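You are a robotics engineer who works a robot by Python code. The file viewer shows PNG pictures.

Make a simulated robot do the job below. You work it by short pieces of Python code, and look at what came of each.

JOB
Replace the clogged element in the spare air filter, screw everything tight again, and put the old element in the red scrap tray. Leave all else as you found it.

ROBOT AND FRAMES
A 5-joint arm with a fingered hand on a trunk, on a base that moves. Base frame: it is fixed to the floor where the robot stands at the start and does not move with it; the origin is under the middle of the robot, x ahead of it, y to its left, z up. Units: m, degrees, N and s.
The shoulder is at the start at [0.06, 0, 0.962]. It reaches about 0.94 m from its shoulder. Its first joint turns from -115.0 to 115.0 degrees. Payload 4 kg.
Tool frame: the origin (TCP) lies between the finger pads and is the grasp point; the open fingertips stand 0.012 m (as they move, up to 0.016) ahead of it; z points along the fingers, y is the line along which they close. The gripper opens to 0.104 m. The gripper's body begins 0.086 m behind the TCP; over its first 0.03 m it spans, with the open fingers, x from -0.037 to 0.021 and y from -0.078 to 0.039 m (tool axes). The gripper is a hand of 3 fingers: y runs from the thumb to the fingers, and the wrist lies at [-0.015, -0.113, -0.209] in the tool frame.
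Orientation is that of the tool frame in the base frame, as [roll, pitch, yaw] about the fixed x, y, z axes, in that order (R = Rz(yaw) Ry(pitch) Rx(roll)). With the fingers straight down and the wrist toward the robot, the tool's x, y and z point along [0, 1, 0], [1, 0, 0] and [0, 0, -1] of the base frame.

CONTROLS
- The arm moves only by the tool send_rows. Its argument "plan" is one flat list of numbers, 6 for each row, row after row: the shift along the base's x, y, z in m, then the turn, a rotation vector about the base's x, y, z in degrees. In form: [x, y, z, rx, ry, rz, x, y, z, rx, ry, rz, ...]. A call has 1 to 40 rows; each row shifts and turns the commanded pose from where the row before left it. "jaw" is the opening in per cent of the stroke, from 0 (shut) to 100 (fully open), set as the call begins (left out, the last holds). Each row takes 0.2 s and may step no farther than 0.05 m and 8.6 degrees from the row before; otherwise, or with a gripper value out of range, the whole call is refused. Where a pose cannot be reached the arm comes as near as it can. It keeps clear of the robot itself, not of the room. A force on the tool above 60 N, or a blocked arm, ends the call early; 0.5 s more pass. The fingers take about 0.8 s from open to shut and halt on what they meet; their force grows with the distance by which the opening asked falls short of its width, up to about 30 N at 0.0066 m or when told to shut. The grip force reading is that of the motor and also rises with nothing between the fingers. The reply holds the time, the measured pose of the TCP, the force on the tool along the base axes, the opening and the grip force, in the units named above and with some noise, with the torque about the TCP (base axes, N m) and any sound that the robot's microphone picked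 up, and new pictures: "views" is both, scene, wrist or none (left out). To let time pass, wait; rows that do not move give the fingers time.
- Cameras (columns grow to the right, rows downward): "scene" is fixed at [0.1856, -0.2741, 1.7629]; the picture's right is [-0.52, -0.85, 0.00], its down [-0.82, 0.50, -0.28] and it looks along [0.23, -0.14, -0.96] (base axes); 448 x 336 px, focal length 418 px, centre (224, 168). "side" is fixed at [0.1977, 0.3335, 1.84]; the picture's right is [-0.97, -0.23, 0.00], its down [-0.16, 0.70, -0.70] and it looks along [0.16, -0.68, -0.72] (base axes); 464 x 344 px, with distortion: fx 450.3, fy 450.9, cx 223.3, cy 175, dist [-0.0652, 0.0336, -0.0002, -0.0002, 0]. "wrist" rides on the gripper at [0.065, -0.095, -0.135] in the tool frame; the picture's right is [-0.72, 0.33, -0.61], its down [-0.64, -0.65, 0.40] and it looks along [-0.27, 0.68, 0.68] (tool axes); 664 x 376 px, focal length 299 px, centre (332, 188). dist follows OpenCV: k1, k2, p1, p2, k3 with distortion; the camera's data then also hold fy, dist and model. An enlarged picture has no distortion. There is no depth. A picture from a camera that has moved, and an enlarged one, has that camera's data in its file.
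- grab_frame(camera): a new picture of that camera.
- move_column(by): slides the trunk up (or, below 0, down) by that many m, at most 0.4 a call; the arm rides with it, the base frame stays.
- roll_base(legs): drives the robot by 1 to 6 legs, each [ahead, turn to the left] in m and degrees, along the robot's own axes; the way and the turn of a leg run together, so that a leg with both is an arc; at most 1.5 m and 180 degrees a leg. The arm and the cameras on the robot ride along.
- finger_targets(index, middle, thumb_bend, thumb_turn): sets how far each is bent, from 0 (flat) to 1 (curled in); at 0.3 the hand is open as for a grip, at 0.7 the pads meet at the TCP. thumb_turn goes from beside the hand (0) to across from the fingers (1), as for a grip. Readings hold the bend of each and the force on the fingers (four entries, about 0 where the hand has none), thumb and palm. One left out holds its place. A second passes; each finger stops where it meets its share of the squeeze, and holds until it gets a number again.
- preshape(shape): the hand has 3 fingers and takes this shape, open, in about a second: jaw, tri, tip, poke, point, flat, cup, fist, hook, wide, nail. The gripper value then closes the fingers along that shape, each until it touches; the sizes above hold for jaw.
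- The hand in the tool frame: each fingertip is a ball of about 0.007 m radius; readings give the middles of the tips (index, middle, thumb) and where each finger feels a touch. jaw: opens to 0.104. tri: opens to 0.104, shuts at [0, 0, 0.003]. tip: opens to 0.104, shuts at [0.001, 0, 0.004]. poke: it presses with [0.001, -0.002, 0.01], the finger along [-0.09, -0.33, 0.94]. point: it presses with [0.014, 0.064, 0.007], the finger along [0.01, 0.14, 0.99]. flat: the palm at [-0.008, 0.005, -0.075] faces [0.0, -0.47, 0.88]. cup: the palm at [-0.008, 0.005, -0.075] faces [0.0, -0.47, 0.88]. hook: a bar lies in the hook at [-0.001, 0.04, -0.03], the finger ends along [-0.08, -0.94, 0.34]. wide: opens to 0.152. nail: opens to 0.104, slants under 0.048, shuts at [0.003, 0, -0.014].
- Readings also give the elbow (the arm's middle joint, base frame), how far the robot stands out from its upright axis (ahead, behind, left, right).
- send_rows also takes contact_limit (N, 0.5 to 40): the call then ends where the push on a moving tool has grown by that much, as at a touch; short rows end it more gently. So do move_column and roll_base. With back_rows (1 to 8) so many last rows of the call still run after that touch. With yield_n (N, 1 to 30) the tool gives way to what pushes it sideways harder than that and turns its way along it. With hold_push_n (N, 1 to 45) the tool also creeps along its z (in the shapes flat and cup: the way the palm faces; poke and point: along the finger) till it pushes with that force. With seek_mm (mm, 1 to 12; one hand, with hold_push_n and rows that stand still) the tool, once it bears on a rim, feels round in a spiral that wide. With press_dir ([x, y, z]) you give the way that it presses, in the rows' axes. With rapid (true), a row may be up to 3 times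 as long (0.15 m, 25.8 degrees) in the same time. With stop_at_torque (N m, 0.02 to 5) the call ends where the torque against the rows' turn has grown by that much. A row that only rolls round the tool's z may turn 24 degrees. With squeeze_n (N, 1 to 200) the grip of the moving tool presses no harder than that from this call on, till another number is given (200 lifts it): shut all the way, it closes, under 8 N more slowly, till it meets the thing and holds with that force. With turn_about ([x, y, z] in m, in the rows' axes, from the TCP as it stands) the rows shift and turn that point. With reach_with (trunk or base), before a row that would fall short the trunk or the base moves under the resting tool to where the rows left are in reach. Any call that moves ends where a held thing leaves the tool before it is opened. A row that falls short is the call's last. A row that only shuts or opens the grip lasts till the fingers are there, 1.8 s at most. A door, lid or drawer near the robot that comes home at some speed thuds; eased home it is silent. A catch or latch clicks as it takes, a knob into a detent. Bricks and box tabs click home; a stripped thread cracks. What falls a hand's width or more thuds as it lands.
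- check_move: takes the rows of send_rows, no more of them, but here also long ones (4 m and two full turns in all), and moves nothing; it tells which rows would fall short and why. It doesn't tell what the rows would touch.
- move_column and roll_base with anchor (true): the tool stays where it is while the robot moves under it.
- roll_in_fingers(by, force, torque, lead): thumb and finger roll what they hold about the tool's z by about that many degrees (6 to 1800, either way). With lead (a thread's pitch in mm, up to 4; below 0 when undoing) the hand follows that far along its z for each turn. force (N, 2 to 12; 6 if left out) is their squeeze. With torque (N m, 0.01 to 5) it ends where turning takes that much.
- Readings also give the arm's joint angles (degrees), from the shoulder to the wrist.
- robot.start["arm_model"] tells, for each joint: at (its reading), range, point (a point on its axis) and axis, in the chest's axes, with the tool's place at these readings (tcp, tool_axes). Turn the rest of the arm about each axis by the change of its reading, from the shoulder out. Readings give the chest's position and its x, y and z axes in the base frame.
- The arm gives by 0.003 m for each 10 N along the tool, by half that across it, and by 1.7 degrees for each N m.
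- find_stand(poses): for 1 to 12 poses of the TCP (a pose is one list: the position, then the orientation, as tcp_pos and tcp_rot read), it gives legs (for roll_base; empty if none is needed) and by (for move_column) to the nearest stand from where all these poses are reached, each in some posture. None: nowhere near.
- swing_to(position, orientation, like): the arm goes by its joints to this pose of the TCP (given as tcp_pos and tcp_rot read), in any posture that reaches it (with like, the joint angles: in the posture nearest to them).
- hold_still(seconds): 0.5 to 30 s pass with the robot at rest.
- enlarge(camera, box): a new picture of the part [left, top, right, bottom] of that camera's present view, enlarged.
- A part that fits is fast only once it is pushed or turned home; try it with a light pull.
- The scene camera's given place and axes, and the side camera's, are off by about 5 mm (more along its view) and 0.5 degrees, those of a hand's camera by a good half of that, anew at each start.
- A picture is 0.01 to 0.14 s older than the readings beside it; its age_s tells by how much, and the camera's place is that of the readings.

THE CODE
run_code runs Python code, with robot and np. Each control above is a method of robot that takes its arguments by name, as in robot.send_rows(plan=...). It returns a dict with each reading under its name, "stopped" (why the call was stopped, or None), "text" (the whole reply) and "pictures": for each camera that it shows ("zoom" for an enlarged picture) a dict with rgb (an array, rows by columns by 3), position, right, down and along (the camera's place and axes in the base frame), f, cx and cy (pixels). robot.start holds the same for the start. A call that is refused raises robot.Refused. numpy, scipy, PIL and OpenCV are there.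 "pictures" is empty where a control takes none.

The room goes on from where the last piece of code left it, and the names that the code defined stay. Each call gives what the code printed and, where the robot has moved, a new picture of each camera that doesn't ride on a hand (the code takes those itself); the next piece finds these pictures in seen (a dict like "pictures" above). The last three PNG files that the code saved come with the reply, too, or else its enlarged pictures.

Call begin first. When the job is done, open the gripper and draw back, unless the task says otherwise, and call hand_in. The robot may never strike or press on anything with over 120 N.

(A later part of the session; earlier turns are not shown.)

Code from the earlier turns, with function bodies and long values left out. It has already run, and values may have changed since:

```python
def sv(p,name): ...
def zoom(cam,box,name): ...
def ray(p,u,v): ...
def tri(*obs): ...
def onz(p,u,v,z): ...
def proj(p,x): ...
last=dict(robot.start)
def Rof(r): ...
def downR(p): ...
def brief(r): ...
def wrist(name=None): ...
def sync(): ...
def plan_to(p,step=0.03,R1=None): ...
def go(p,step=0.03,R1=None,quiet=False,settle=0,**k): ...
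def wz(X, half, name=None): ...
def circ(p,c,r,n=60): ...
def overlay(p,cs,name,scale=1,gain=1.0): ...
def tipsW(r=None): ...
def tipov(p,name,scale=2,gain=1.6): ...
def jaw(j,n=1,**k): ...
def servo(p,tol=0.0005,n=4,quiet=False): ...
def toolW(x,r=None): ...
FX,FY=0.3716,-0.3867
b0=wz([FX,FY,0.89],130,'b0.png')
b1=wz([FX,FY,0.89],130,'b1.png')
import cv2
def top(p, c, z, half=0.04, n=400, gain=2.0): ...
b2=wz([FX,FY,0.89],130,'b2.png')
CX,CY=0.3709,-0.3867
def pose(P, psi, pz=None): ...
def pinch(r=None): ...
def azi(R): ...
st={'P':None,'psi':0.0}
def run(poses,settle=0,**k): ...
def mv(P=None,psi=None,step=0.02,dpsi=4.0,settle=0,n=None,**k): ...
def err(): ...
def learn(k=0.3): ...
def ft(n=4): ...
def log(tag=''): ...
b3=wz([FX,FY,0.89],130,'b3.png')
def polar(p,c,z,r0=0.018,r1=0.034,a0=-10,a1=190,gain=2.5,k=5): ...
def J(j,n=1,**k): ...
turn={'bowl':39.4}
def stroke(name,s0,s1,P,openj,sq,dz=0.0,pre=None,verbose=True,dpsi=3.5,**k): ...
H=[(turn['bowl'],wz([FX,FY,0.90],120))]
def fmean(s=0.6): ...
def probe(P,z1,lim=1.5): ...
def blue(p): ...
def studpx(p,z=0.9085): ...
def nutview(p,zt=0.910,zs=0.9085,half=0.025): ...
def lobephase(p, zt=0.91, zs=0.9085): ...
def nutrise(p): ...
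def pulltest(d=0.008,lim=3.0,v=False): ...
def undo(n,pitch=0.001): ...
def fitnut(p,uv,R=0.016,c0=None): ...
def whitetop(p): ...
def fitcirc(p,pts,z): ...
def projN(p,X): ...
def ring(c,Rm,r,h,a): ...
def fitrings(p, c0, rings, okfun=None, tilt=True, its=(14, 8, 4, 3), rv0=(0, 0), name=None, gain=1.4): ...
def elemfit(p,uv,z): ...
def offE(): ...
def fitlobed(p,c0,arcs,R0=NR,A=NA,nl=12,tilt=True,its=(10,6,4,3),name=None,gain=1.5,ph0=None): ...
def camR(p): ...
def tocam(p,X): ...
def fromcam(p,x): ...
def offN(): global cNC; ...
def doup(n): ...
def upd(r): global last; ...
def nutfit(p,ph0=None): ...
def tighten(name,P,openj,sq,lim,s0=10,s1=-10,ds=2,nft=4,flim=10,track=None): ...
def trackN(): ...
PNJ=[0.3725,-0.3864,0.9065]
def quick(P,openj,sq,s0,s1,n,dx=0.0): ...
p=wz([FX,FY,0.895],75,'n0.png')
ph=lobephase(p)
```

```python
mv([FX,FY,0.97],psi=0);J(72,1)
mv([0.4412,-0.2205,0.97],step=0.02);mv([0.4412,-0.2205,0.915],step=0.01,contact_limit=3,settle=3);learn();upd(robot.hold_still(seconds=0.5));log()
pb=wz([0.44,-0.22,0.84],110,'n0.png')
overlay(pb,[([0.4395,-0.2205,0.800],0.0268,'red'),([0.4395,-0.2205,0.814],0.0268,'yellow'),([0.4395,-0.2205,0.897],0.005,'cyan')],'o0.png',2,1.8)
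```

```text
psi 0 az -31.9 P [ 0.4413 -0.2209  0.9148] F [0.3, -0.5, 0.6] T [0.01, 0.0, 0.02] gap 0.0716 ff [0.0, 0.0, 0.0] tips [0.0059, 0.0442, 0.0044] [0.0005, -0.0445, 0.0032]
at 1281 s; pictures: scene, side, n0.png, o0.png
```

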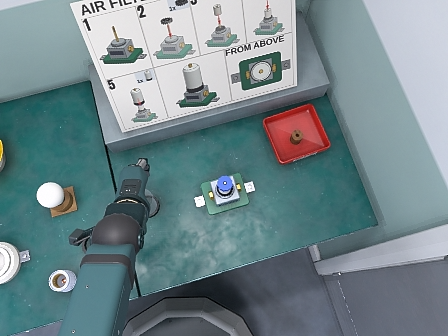

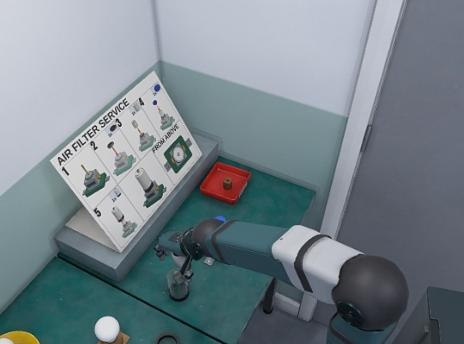

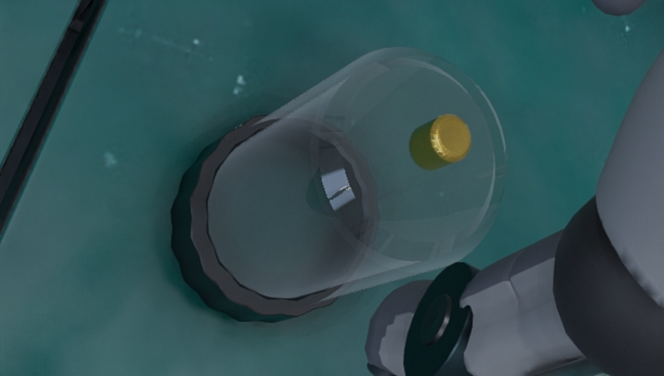

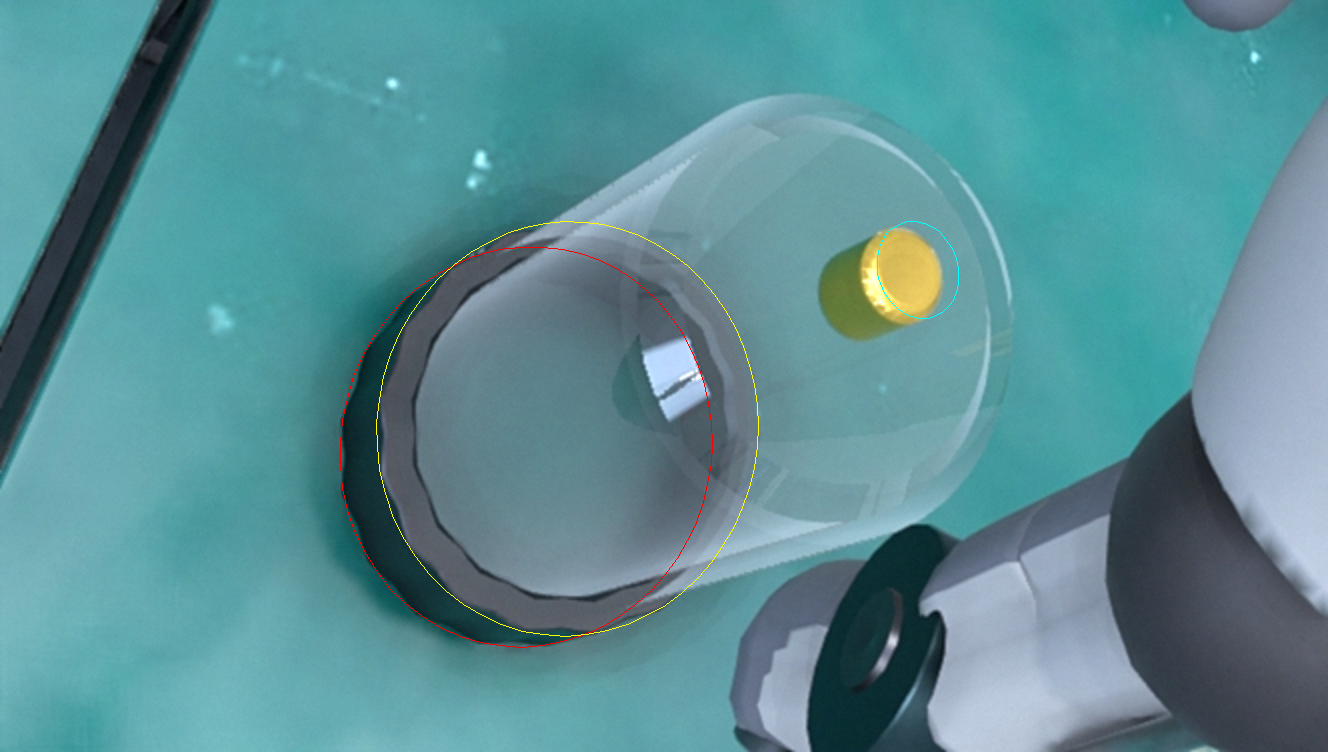

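```python
PBW=[0.4405,-0.2196,0.860]
mv([PBW[0],PBW[1],0.90],settle=1)
mv(PBW,step=0.004,contact_limit=3,settle=2);learn(0.5);mv(PBW,settle=3);log('down');upd(robot.hold_still(seconds=0.5))
k0=wz([0.44,-0.22,0.845],130,'n0.png')
J(0,4,squeeze_n=8);log('grip');print(last['fingertips'])
mv(st['P']+[0,0,0.03],step=0.004,settle=3);upd(robot.hold_still(seconds=0.5));log()
k1=wz([0.44,-0.22,0.875],130,'n1.png')
BR,BA,BH=0.0262,0.0003,0.0145
def goldtop(p,X):
    a=np.asarray(p['rgb']).astype(float);u,v=proj(p,X)
    m=((a[...,0]>a[...,2]*1.7)&(a[...,0]>45)&(a[...,1]>a[...,0]*0.68)).astype(np.uint8)
    n,lab,stt,cen=cv2.connectedComponentsWithStats(m)
    c=[(np.hypot(cen[i][0]-u,cen[i][1]-v),i) for i in range(1,n) if stt[i,4]>300]
    return cen[min(c)[1]]+0.5,stt[min(c)[1],4]
fb0=fitlobed(k0,np.array([0.4395,-0.2205,0.8145]),[(0,10,170),(-BH,40,170)],R0=BR,A=BA,nl=18,tilt=False,name='o0.png',gain=2);print(fb0)
g0=goldtop(k0,[0.4395,-0.2205,0.89]);print(g0,onz(k0,*g0[0],fb0[0][2]+0.0755)-fb0[0])
fb1=fitlobed(k1,fromcam(k1,tocam(k0,fb0[0])),[(0,10,150),(-BH,40,150)],R0=BR,A=BA,nl=18,tilt=False,its=(14,8,4,3),name='o1.png',gain=2);print(fb1)
g1=goldtop(k1,[0.4395,-0.2205,0.92]);print(g1,onz(k1,*g1[0],fb1[0][2]+0.0755)-fb1[0])
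```

```text
down psi 0 az -31.9 P [ 0.4415 -0.2199  0.8599] F [0.4, -0.1, 0.1] T [-0.01, 0.01, 0.02] gap 0.0716 ff [0.0, 0.0, 0.0] tips [0.0059, 0.0442, 0.0044] [0.0005, -0.0445, 0.0032]  
grip psi 0 az -31.9 P [ 0.4415 -0.2198  0.8598] F [0.3, 0.6, 0.0] T [0.01, 0.01, 0.02] gap 0.0413 ff [4.5, 3.0, 7.2] tips [0.0063, 0.0271, 0.0035] [0.0002, -0.0311, 0.0027]  
[[0.0063, 0.0271, 0.0035], [-0.0105, 0.0245, 0.0023], [0.0002, -0.0311, 0.0027]]
 psi 0 az -31.9 P [ 0.4403 -0.2192  0.89  ] F [-0.2, 0.8, -0.7] T [-0.04, -0.01, -0.03] gap 0.0409 ff [4.4, 2.8, 7.2] tips [0.0062, 0.0261, 0.0039] [0.0002, -0.0311, 0.0027]  
(array([ 0.43888887, -0.2183497 ,  0.81785737]), array([0., 0., 1.]), np.float64(5.0), 0.38)
(array([459.38483146, 132.96114232]), np.int32(2136)) [ 1.11269964e-05 -5.03038680e-05  7.55426326e-02]
(array([ 0.43694682, -0.21892921,  0.84437226]), array([0., 0., 1.]), np.float64(3.9), 0.47)
(array([452.09478261, 141.63173913]), np.int32(2300)) [ 0.00105318 -0.00027079  0.07552774]
at 1291 s; pictures: scene, side, n1.png, o0.png, o1.png
```

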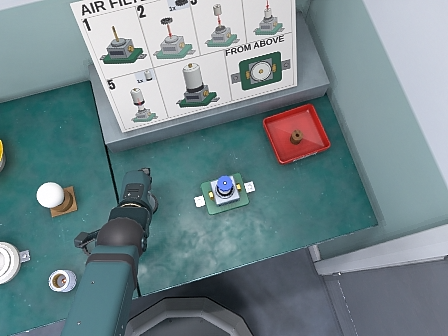

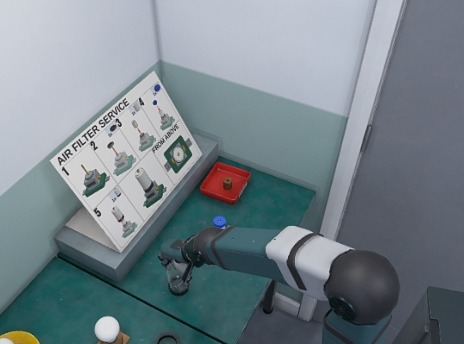

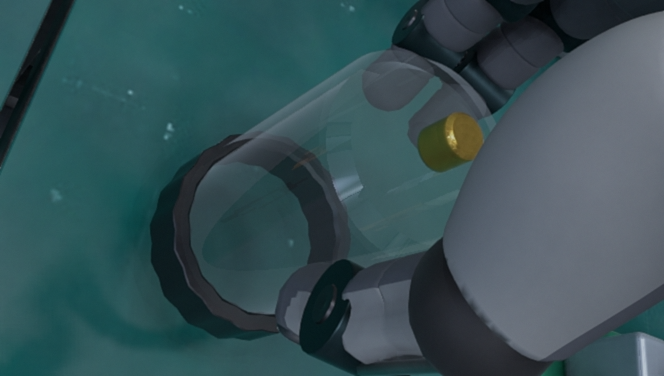

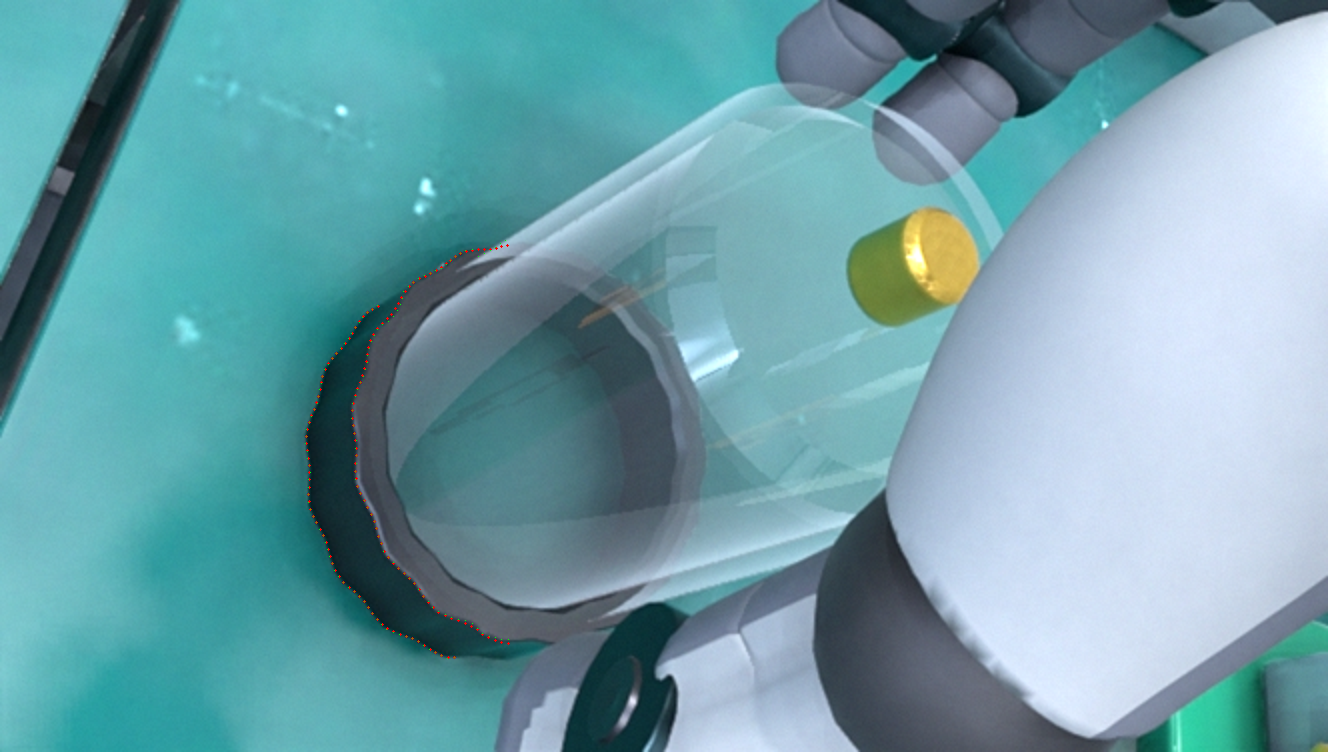

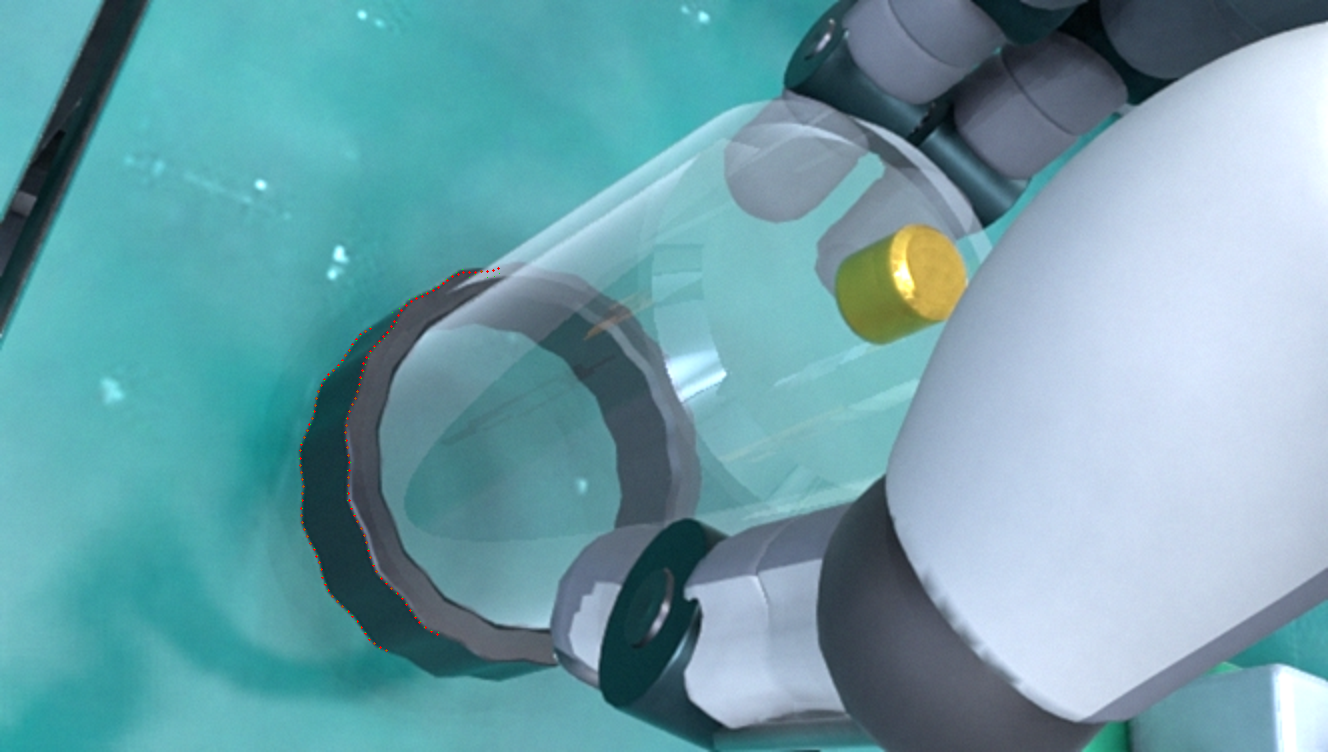

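```python
cBC=tocam(k1,fb1[0])
mv([0.44,-0.22,1.0],step=0.015);mv([0.3735,-0.3872,1.0],step=0.015);mv([0.3735,-0.3872,0.982],step=0.004,contact_limit=2,settle=3);upd(robot.hold_still(seconds=0.6));learn();log()
def offB(name='n0.png',ph0=None):
    p=wz([FX,FY,min(0.93,pinch()[2]-0.03)],125,name)
    fb=fitlobed(p,fromcam(p,cBC),[(0,-10,130),(-BH,20,130)],R0=BR,A=BA,nl=18,tilt=False,its=(10,6,4,3),name='o0.png',gain=2,ph0=ph0)
    s=onz(p,*studpx(p),0.9088)
    print('collar',fb[0].round(4),fb[2:], 'stud',s,'off',((s-fb[0])[:2]*1000).round(1));return p,fb,s
try: pB,fb,s=offB()
except Exception as e: print(e)
```

```text
psi 0 az -52.6 P [ 0.3761 -0.3869  0.9827] F [-0.3, -0.7, -1.0] T [0.01, -0.04, 0.05] gap 0.0395 ff [4.6, 3.0, 7.2] tips [0.0054, 0.0267, 0.0041] [-0.0015, -0.0312, 0.0028]  
collar [ 0.373  -0.3835  0.9413] (np.float64(4.6), 0.63) stud [ 0.3752 -0.3347  0.9088] off [ 2.2 48.8]
at 1298 s; pictures: scene, side, n0.png, o0.png
```

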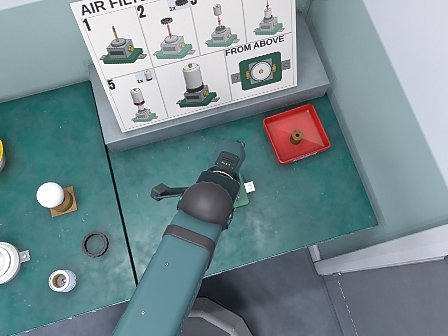

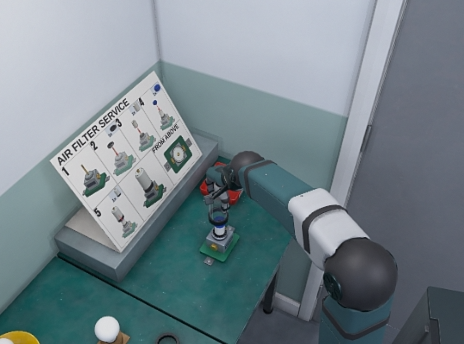

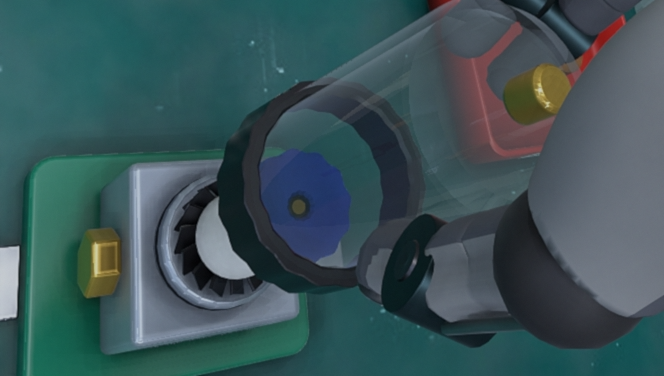

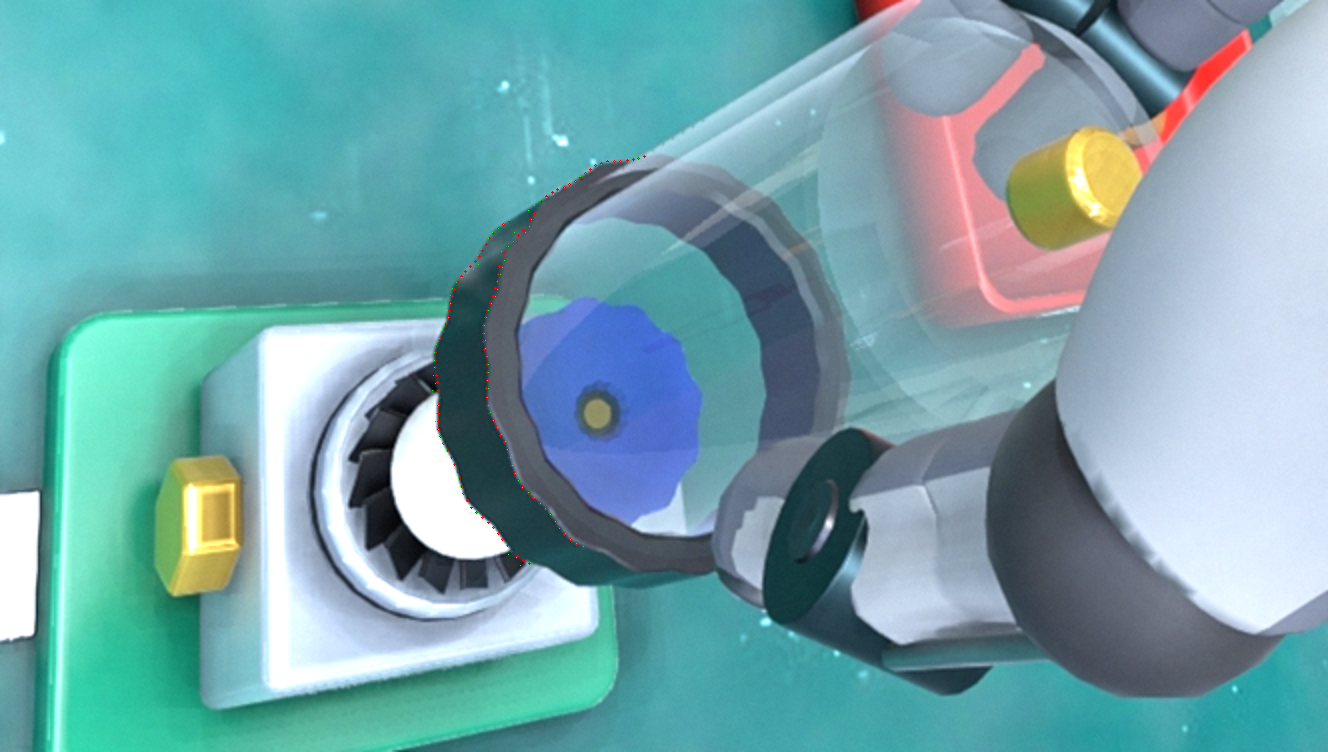

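```python
def studpx2(p):
    a=np.asarray(p['rgb']).astype(float);u,v=proj(p,[CX,CY,0.9085])
    m=((a[...,0]-a[...,2])>8).astype(np.uint8);yy,xx=np.mgrid[:376,:664];m[np.hypot(xx-u,yy-v)>28]=0
    n,lab,stt,cen=cv2.connectedComponentsWithStats(m);i=1+np.argmax(stt[1:,4]);return cen[i]+0.5
def offB(name='n0.png',ph0=None):
    upd(robot.hold_still(seconds=0.5))
    p=wz([FX,FY,min(0.93,pinch()[2]-0.03)],125,name)
    fb=fitlobed(p,fromcam(p,cBC),[(0,-10,130),(-BH,20,130)],R0=BR,A=BA,nl=18,tilt=False,its=(10,6,4,3),ph0=ph0)
    c=onz(p,*proj(p,fb[0]),pinch()[2]-0.0455)
    s=onz(p,*studpx2(p),0.9090);d=(s-c)[:2]
    print('collar',c,fb[0][2].round(4),fb[2:], 'stud',studpx2(p).round(1),s,'off',(d*1000).round(1));return d
d=offB()
if np.linalg.norm(d)<0.005:
    mv(st['P']+[d[0]*0.8,d[1]*0.8,-0.003],settle=3);d=offB()
    if np.linalg.norm(d)<0.0025:
        r=mv([st['P'][0],st['P'][1],0.936],step=0.002,contact_limit=2,settle=2);log();d=offB('n1.png')
```

```text
collar [ 0.3732 -0.3859  0.9372] 0.9412 (np.float64(4.2), 0.58) stud [298.4 207. ] [ 0.3705 -0.3871  0.909 ] off [-2.7 -1.2]
collar [ 0.3695 -0.3848  0.9353] 0.9359 (np.float64(3.0), 0.62) stud [293.9 211.2] [ 0.3702 -0.3856  0.909 ] off [ 0.7 -0.8]
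 psi 0 az -52.9 P [ 0.3709 -0.3876  0.934 ] F [-0.1, 1.0, -0.5] T [-0.03, 0.04, 0.01] gap 0.0394 ff [5.0, 2.7, 7.3] tips [0.0054, 0.0267, 0.0041] [-0.0001, -0.0312, 0.0036]  
collar [ 0.3705 -0.3852  0.8885] 0.8928 (np.float64(2.7), 0.59) stud [337.9 186.7] [ 0.3712 -0.385   0.909 ] off [0.7 0.2]
at 1305 s; pictures: scene, side, n0.png, n1.png
```

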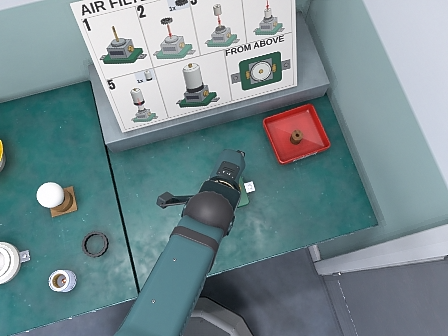

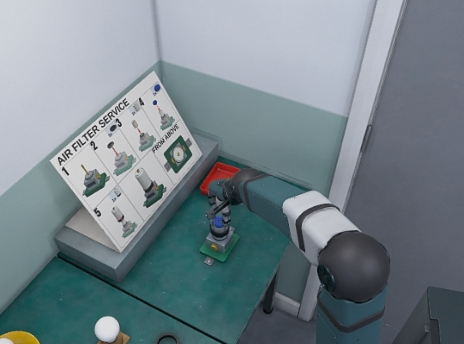

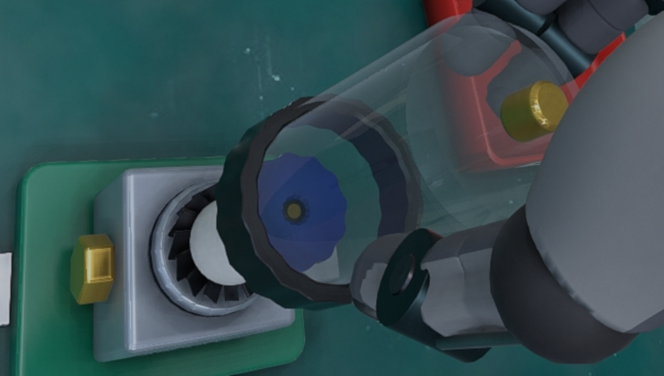

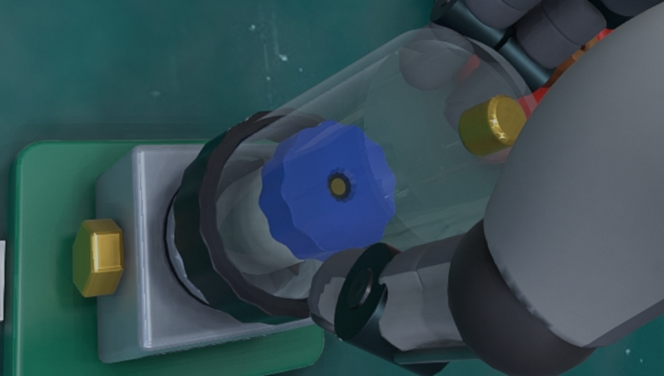

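```python
r=mv([st['P'][0]+0.0004,st['P'][1],0.910],step=0.001,contact_limit=2.5);log();print(fmean())
d=offB('n1.png')
pk=wz([FX,FY,0.90],120,'h1.png')
```

```text
psi 0.0 az -52.8 P [ 0.3727 -0.3869  0.9166] F [0.6, -2.3, -2.4] T [-0.01, -0.01, 0.05] gap 0.0405 ff [5.0, 3.2, 6.6] tips [0.0062, 0.0276, 0.0043] [-0.0005, -0.0307, 0.003] STOP stopped in row 18: the force on the tool changed by as much as was asked; the commanded pose now lies on the row's line, as far along as the tool got 
[ 0.77 -3.24 -1.83]
collar [ 0.3707 -0.3876  0.8713] 0.8752 (np.float64(1.6), 0.53) stud [384.7 167.9] [ 0.3708 -0.3871  0.909 ] off [0.1 0.5]
at 1311 s; pictures: scene, side, n1.png, h1.png
```

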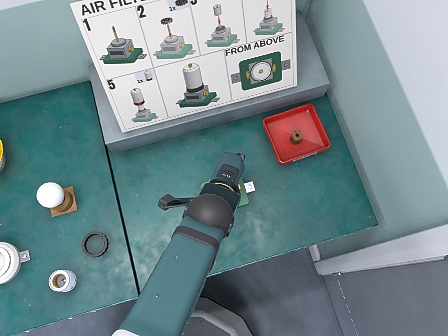

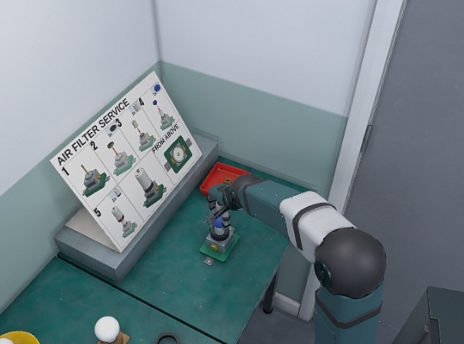

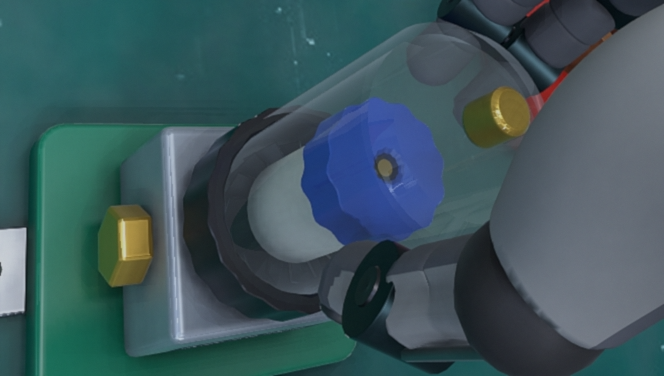

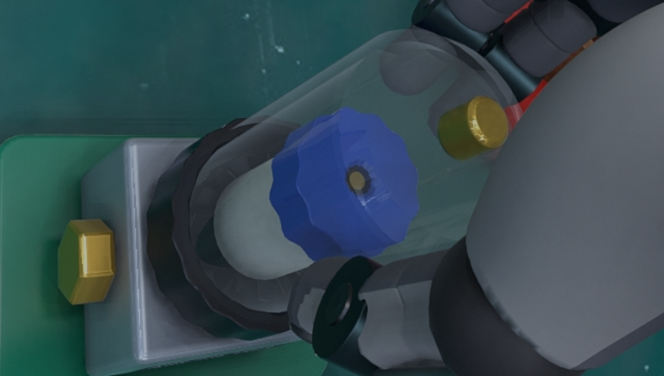

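```python
turn['bowlON']=0
a0=azi(Rof(last))
r=mv(st['P']+[0.0002,-0.0005,-0.0012],psi=-6,dpsi=1.5,settle=2);log();print(ft(3))
turn['bowlON']+=azi(Rof(last))-a0
PBJ=[0.3727,-0.3865,0.917]
for i in range(4):
    r=stroke('bowlON',7,-7,PBJ,66,8,dz=-0.0008,dpsi=2)
J(66,2);mv(PBJ,psi=0,settle=2);learn();J(0,3,squeeze_n=8);print(fmean())
r=mv(st['P']+[0,0,0.0025],step=0.001,settle=2);print(fmean());log()
mv(PBJ,step=0.001);J(66,2)
pk=wz([FX,FY,0.90],120,'h1.png')
```

```text
psi -6 az -59.4 P [ 0.3713 -0.3885  0.9165] F [1.6, -0.1, -1.6] T [0.01, 0.04, 0.05] gap 0.0399 ff [4.5, 3.1, 7.2] tips [0.0062, 0.0265, 0.0046] [-0.0001, -0.0304, 0.0029]  
(array([ 0.6, -0.1, -1.9]), array([0.03 , 0.043, 0.03 ]))
bowlON tot -22 d -15.1 P [ 0.3712 -0.3858  0.9193] F0 [-0.5, -0.2, 0.7] F [0.31, -0.9, 2.98] T [0.01, 0.05, 0.06] gap 0.0436 0.0423 tips [0.0061, 0.0297] [0.0001, -0.0291]  []
bowlON tot -37 d -15.6 P [ 0.3728 -0.3874  0.9178] F0 [0.5, -1.1, 0.2] F [1.06, 0.97, 3.78] T [0.01, 0.05, 0.05] gap 0.0423 0.042 tips [0.0056, 0.0274] [-0.0002, -0.0297]  []
bowlON tot -52 d -15.1 P [ 0.3732 -0.3863  0.9171] F0 [-1.0, -2.1, 0.1] F [-1.25, -3.51, -0.47] T [-0.07, 0.02, 0.04] gap 0.0395 0.0394 tips [0.0056, 0.0269] [-0.0006, -0.0301]  []
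bowlON tot -67 d -14.9 P [ 0.3717 -0.3878  0.9185] F0 [0.1, 0.5, 0.0] F [2.46, -0.11, 0.56] T [-0.06, 0.02, 0.06] gap 0.0415 0.0411 tips [0.006, 0.0266] [0.0002, -0.0311]  []
[ 1.33 -2.01  0.01]
[ 1.21 -0.69 -2.91]
 psi 0 az -53.0 P [ 0.3727 -0.3896  0.9174] F [0.8, -1.7, -3.3] T [-0.07, -0.03, 0.03] gap 0.0397 ff [5.6, 2.6, 6.7] tips [0.0062, 0.0256, 0.0043] [0.0008, -0.0319, 0.0028]
at 1349 s; pictures: scene, side, h1.png
```

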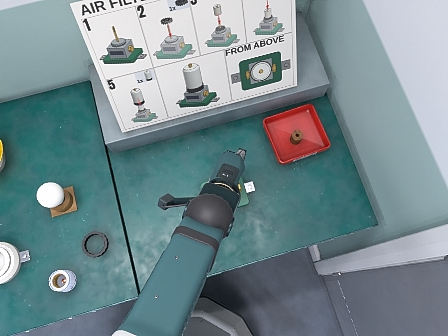

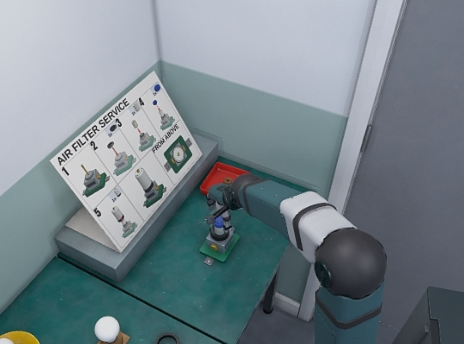

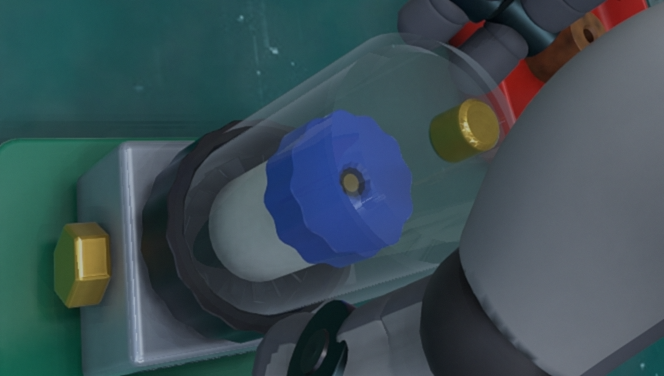

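```python
mv([FX,FY,0.99],psi=0);upd(robot.preshape(shape='tip'));J(62,2)
mv([0.3718,-0.3868,0.96],settle=1);learn()
mv([0.3718,-0.3868,0.923],step=0.004,contact_limit=3,settle=2);learn(0.5)
def doupB(n):
    for i in range(n):
        P=[0.3718,-0.3868,max(0.918,0.9235+0.002*turn['bowlON']/360)]
        r=stroke('bowlON',24,-24,P,62,9,dz=-0.0004,verbose=False)
        f,t=ft(3)
        print(round(turn['bowlON']),pinch().round(4),f,t,r['finger_gap'],r['fingertips'][2][0],r['stopped'] or '')
        if r['stopped'] or t[2]>0.1 or np.linalg.norm(f)>8: return True
    return False
doupB(11)
J(62,1);mv(psi=0,settle=2);learn()
pk=wz([FX,FY,0.90],120,'h1.png')
```

```text
-120 [ 0.3716 -0.3866  0.9229] [-0.4  0.9  0. ] [-0.037  0.02   0.017] 0.0426 -0.0009 
-172 [ 0.3719 -0.3882  0.9227] [1.1 1.2 1.7] [0.017 0.013 0.027] 0.0424 0.0002 
-224 [ 0.372  -0.3871  0.9222] [-0.3 -0.3  0.5] [-0.043  0.05   0.04 ] 0.0413 -0.0011 
-277 [ 0.3714 -0.3871  0.9223] [-2.8 -0.1  0.1] [0.003 0.05  0.04 ] 0.0417 -0.0004 
-329 [ 0.3709 -0.3867  0.9221] [-2.2  2.4  0.4] [-0.033  0.047  0.053] 0.0429 0.0001 
-381 [ 0.3716 -0.3864  0.9211] [-0.7  0.3  2.8] [0.003 0.027 0.057] 0.0426 0.0001 
-434 [ 0.371  -0.3874  0.9221] [-3.6 -1.2  1. ] [-0.063  0.05   0.037] 0.0417 -0.0016 
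-486 [ 0.3701 -0.3865  0.9207] [0.5 1.2 0.8] [-0.02   0.01   0.053] 0.0435 0.0006 
-539 [ 0.3728 -0.3878  0.9194] [ 0.7 -0.1  1.7] [-0.04   0.047  0.037] 0.0427 -0.0002 
-591 [ 0.3718 -0.3853  0.9197] [-3.   0.6  0.7] [-0.017  0.04   0.043] 0.0436 -0.0007 
-643 [ 0.3725 -0.3876  0.9201] [0.7 0.1 0.7] [-0.023  0.043  0.043] 0.0402 -0.0002
at 1469 s; pictures: scene, side, h1.png
```

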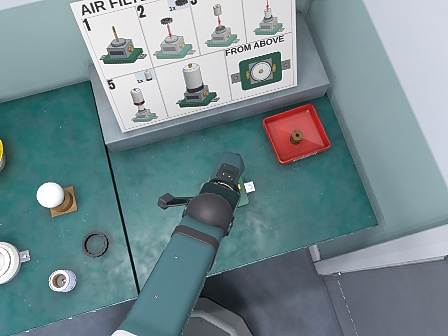

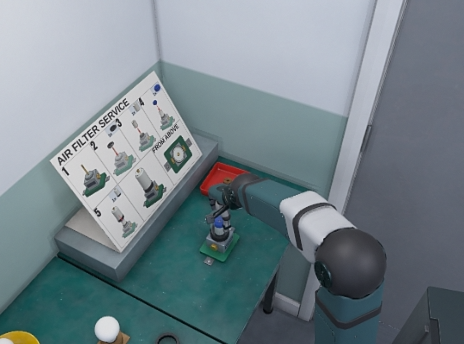

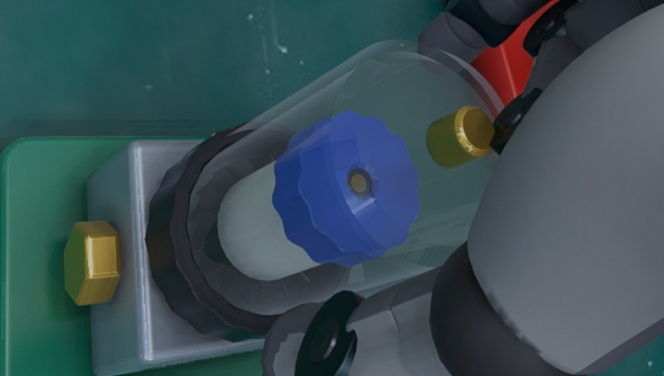

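```python
doupB(10)
J(62,1);mv(psi=0,settle=2);learn()
pk=wz([FX,FY,0.90],120,'h1.png');sv(H[0][1],'h0.png')
```

```text
-696 [ 0.3706 -0.3864  0.9194] [1.  2.2 2.3] [-0.03   0.023  0.057] 0.0431 0.0 
-748 [ 0.371  -0.3862  0.9192] [-2.8  1.8 -0.4] [-0.03   0.033  0.053] 0.0433 -0.0006 
-800 [ 0.3713 -0.3861  0.9191] [1.3 0.7 1.1] [-0.003  0.047  0.037] 0.0426 -0.0001 
-853 [ 0.3717 -0.3865  0.9186] [ 1.5 -0.5  2.2] [-0.033  0.027  0.04 ] 0.041 -0.0003 
-905 [ 0.3716 -0.3857  0.9183] [-1.6 -0.2  1.8] [-0.043  0.043  0.033] 0.0433 -0.0003 
-957 [ 0.372  -0.3855  0.9188] [0.9 1.  3.1] [0.    0.037 0.023] 0.0428 0.0004 
-1010 [ 0.3725 -0.3868  0.9164] [ 0.4 -1.5  2.9] [-0.083  0.023  0.033] 0.043 -0.0005 
-1062 [ 0.3728 -0.3851  0.918 ] [-1.2  0.  -0.2] [-0.033  0.047  0.05 ] 0.0436 -0.0012 
-1115 [ 0.3716 -0.386   0.9172] [-0.  -2.2  2.2] [-0.023  0.04   0.123] 0.0423 -0.0007
at 1561 s; pictures: scene, side, h1.png, h0.png
```

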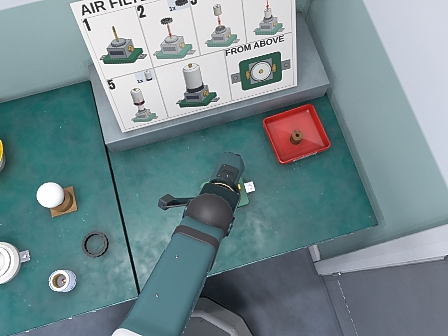

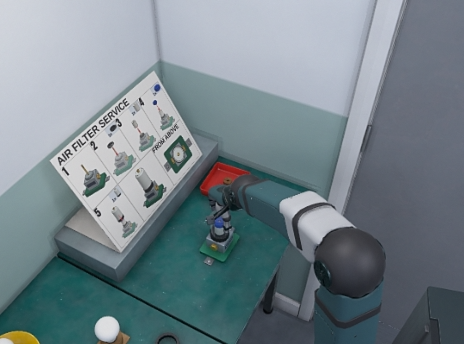

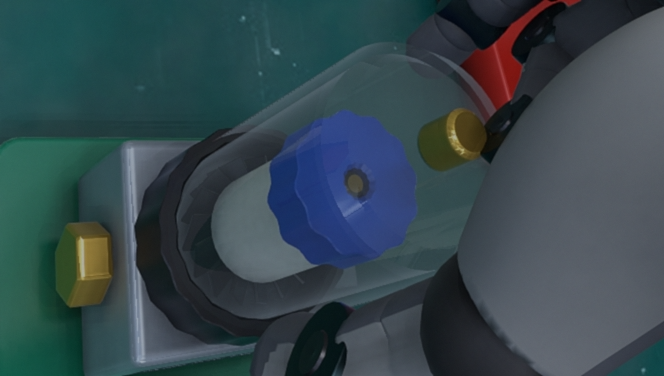

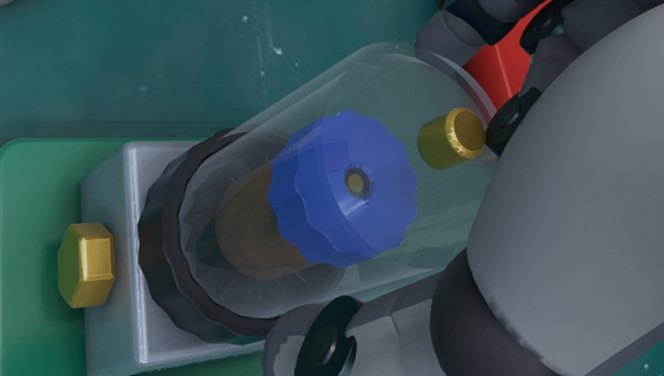

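```python
def collar(p):
    s=onz(p,*studpx2(p),0.9090)
    fb=fitlobed(p,np.array([s[0],s[1],0.8665]),[(0,20,140),(-BH,30,140)],R0=BR,A=BA,nl=18,tilt=False,its=(8,5,3,3))
    return float(fb[2]),fb[3],round(float(fb[0][2]),4)
print('b0,b1,b2,b3,H0',[collar(b) for b in (b0,b1,b2,b3,H[0][1])],'now',collar(pk))
mv([FX,FY,0.99],psi=0);upd(robot.preshape(shape='jaw'));J(66,2)
PBJ=[0.3727,-0.3863,0.914]
mv([PBJ[0],PBJ[1],0.96],psi=8,settle=1);learn()
mv(PBJ,step=0.004,contact_limit=3,settle=2);learn(0.5)
def trackB():
    try: return collar(wz([FX,FY,0.885],110,'n0.png'))
    except Exception as e: return str(e)
def tightenB(P,sq,lim,s0=8,s1=-8,ds=2,nft=4,flim=9):
    J(66,2);mv(P,psi=s0,settle=2);learn(0.25);J(0,5,squeeze_n=sq);a0=azi(Rof(last));done=False;f,t=ft(2);print('grip',f,t,last['finger forces'],trackB())
    for s in np.arange(s0-ds,s1-0.1,-ds):
        r=mv(psi=float(s),settle=1);f,t=ft(nft)
        print(s,round(turn['bowlON']+azi(Rof(last))-a0,1),f,t,last['fingertips'][2][0],trackB())
        if t[2]>lim or r['stopped'] or np.linalg.norm(f)>flim: done=True;break
    turn['bowlON']+=azi(Rof(last))-a0
    J(66,2);mv(P,psi=0,settle=3);print('open',trackB())
    return done
tightenB(PBJ,18,0.22)
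```

```text
b0,b1,b2,b3,H0 [(4.9, 0.62, 0.8674), (5.1, 0.65, 0.8677), (6.1, 0.61, 0.8673), (11.9, 0.54, 0.8693), (3.4, 0.58, 0.8682)] now (4.3, 0.5, 0.8677)
grip [0.4 1.  0.4] [ 0.    -0.005 -0.005] [10.6, 6.3, 0.0, 0.1, 17.5, 0.1] (4.3, 0.43, 0.8694)
6.0 -1116.5 [ 0.3  0.7 -0. ] [0.025 0.018 0.085] -0.0009 (4.3, 0.44, 0.8683)
4.0 -1118.6 [ 2.  -0.9 -0.8] [0.015 0.035 0.162] -0.0004 (1.8, 0.36, 0.8684)
2.0 -1120.8 [ 2.  -0.  -0.2] [0.008 0.032 0.178] -0.0004 (19.6, 0.36, 0.868)
0.0 -1123.0 [ 1.7  0.7 -0.1] [-0.017  0.035  0.218] 0.0002 (17.5, 0.47, 0.8681)
-2.0 -1124.9 [ 0.7 -1.6  0.3] [-0.068  0.03   0.24 ] 0.0002 (16.0, 0.56, 0.8681)
open (16.1, 0.67, 0.868)
at 1585 s; pictures: scene, side, n0.png
```

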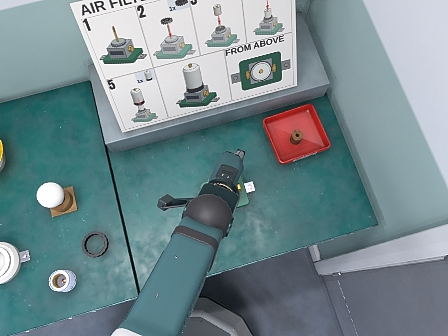

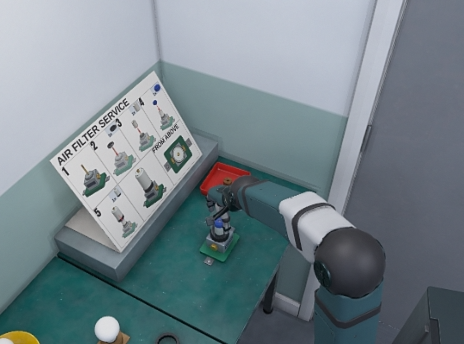

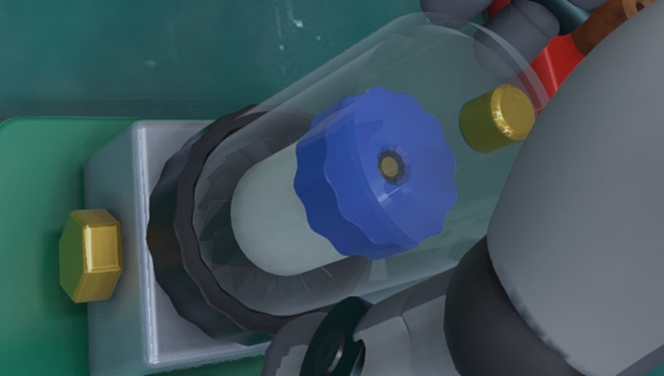

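```python
tightenB(PBJ,22,0.36,s0=9,s1=-11,ds=2,nft=3)
```

```text
grip [-0.4 -0.7 -0.4] [-0.015  0.025  0.03 ] [12.6, 8.6, 0.0, 0.0, 20.1, 0.0] (16.2, 0.48, 0.8702)
7.0 -1126.7 [-0.4 -1.   0.3] [-0.02   0.01   0.077] 0.0002 (16.1, 0.44, 0.8687)
5.0 -1128.8 [ 0.2 -1.8 -0.3] [-0.027  0.04   0.2  ] -0.0011 (16.0, 0.4, 0.8678)
3.0 -1131.0 [-2.8 -2.2 -0.1] [-0.02  0.06  0.25] -0.0011 (14.7, 0.51, 0.8696)
1.0 -1133.1 [-2.2 -2.5  0. ] [-0.06  0.04  0.33] -0.0005 (11.4, 0.52, 0.868)
-1.0 -1135.2 [-1.1 -3.4  0.2] [-0.097  0.06   0.33 ] -0.0005 (9.8, 0.59, 0.8678)
-3.0 -1137.5 [-0.7 -3.1 -0.2] [-0.11   0.077  0.353] -0.0005 (8.0, 0.68, 0.8681)
-5.0 -1139.5 [-2.7 -1.3 -0.4] [-0.123  0.067  0.373] 0.0015 (5.1, 0.65, 0.8671)
open (5.3, 0.55, 0.8671)
at 1603 s; pictures: scene, side, n0.png
```

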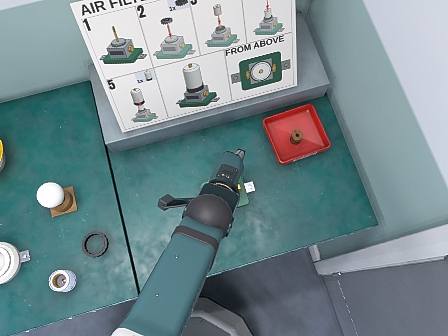

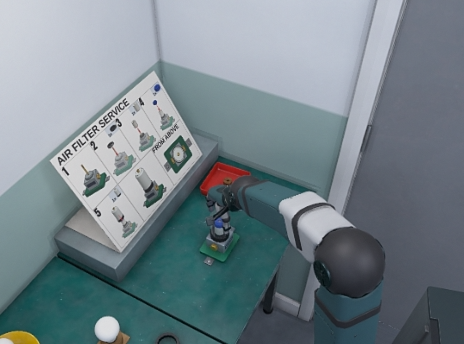

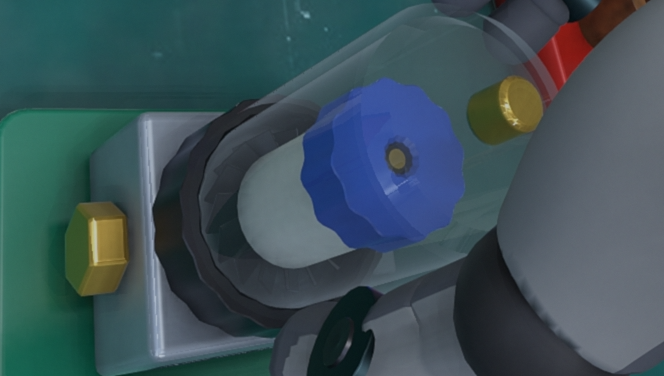

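```python
J(100,2,squeeze_n=200)
mv([PBJ[0],PBJ[1],0.97],psi=0,step=0.008,contact_limit=4);mv([PBJ[0],PBJ[1],1.03],step=0.02)
mv([0.33,-0.35,1.0],settle=3)
pf=wz([FX,FY,0.88],100,'n0.png')
mv([0.33,-0.35,1.08]);mv([0.15,-0.46,1.08],step=0.025);mv([-0.03,-0.49,1.06],step=0.025,settle=2);log()
z1=zoom('scene',[165,90,345,225],'z1.png')
z3=zoom('side',[160,150,280,275],'z3.png')
```

```text
psi 0 az -102.1 P [-0.0275 -0.4888  1.0621] F [0.2, 0.3, -0.2] T [0.03, -0.02, -0.01] gap 0.098 ff [0.0, 0.1, 0.0] tips [0.0061, 0.0538, 0.0042] [-0.0001, -0.0588, 0.0018]  
z1.png (336, 448, 3) {'position': array([ 0.1856, -0.2741,  1.7629]), 'right': array([-0.5234, -0.8521,  0.    ]), 'down': array([-0.8191,  0.5032, -0.2754]), 'along': array([ 0.2346, -0.1441, -0.9613]), 'f': 1041.5, 'cx': 146.8, 'cy': 194.1, 'age_s': 0.102}
z3.png (348, 464, 3) {'position': array([0.1977, 0.3335, 1.84  ]), 'right': array([-0.9741, -0.226 ,  0.    ]), 'down': array([-0.1623,  0.6998, -0.6957]), 'along': array([ 0.1572, -0.6777, -0.7183]), 'f': 1250.2, 'cx': 241.2, 'cy': 69.3, 'age_s': 0.114}
at 1619 s; pictures: scene, side, n0.png, z1.png, z3.png
```

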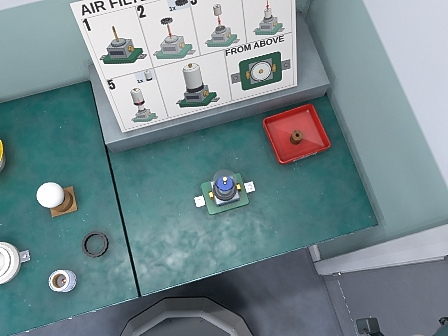

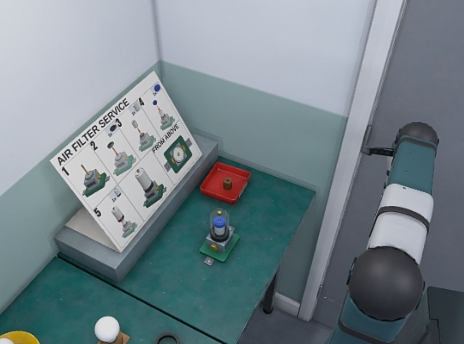

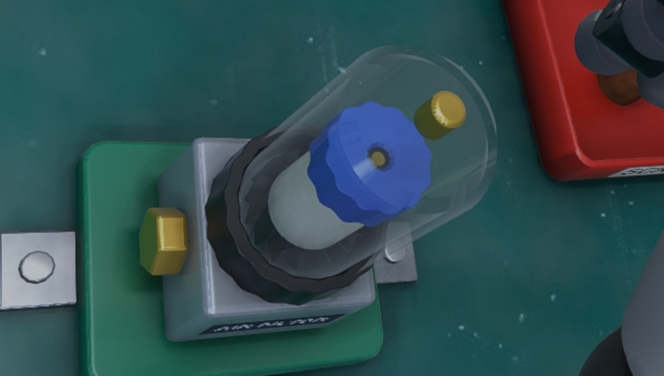

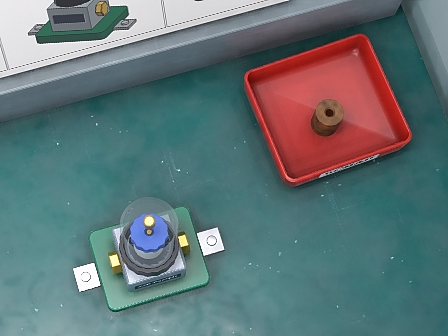

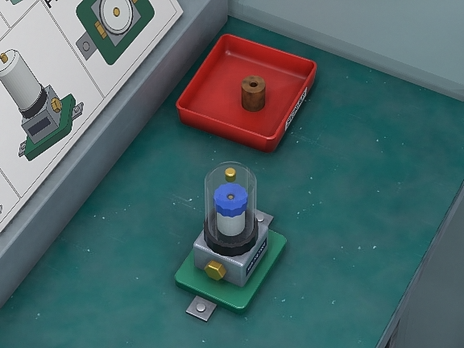

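Request:
hand_in()

```text
Handed in.
```

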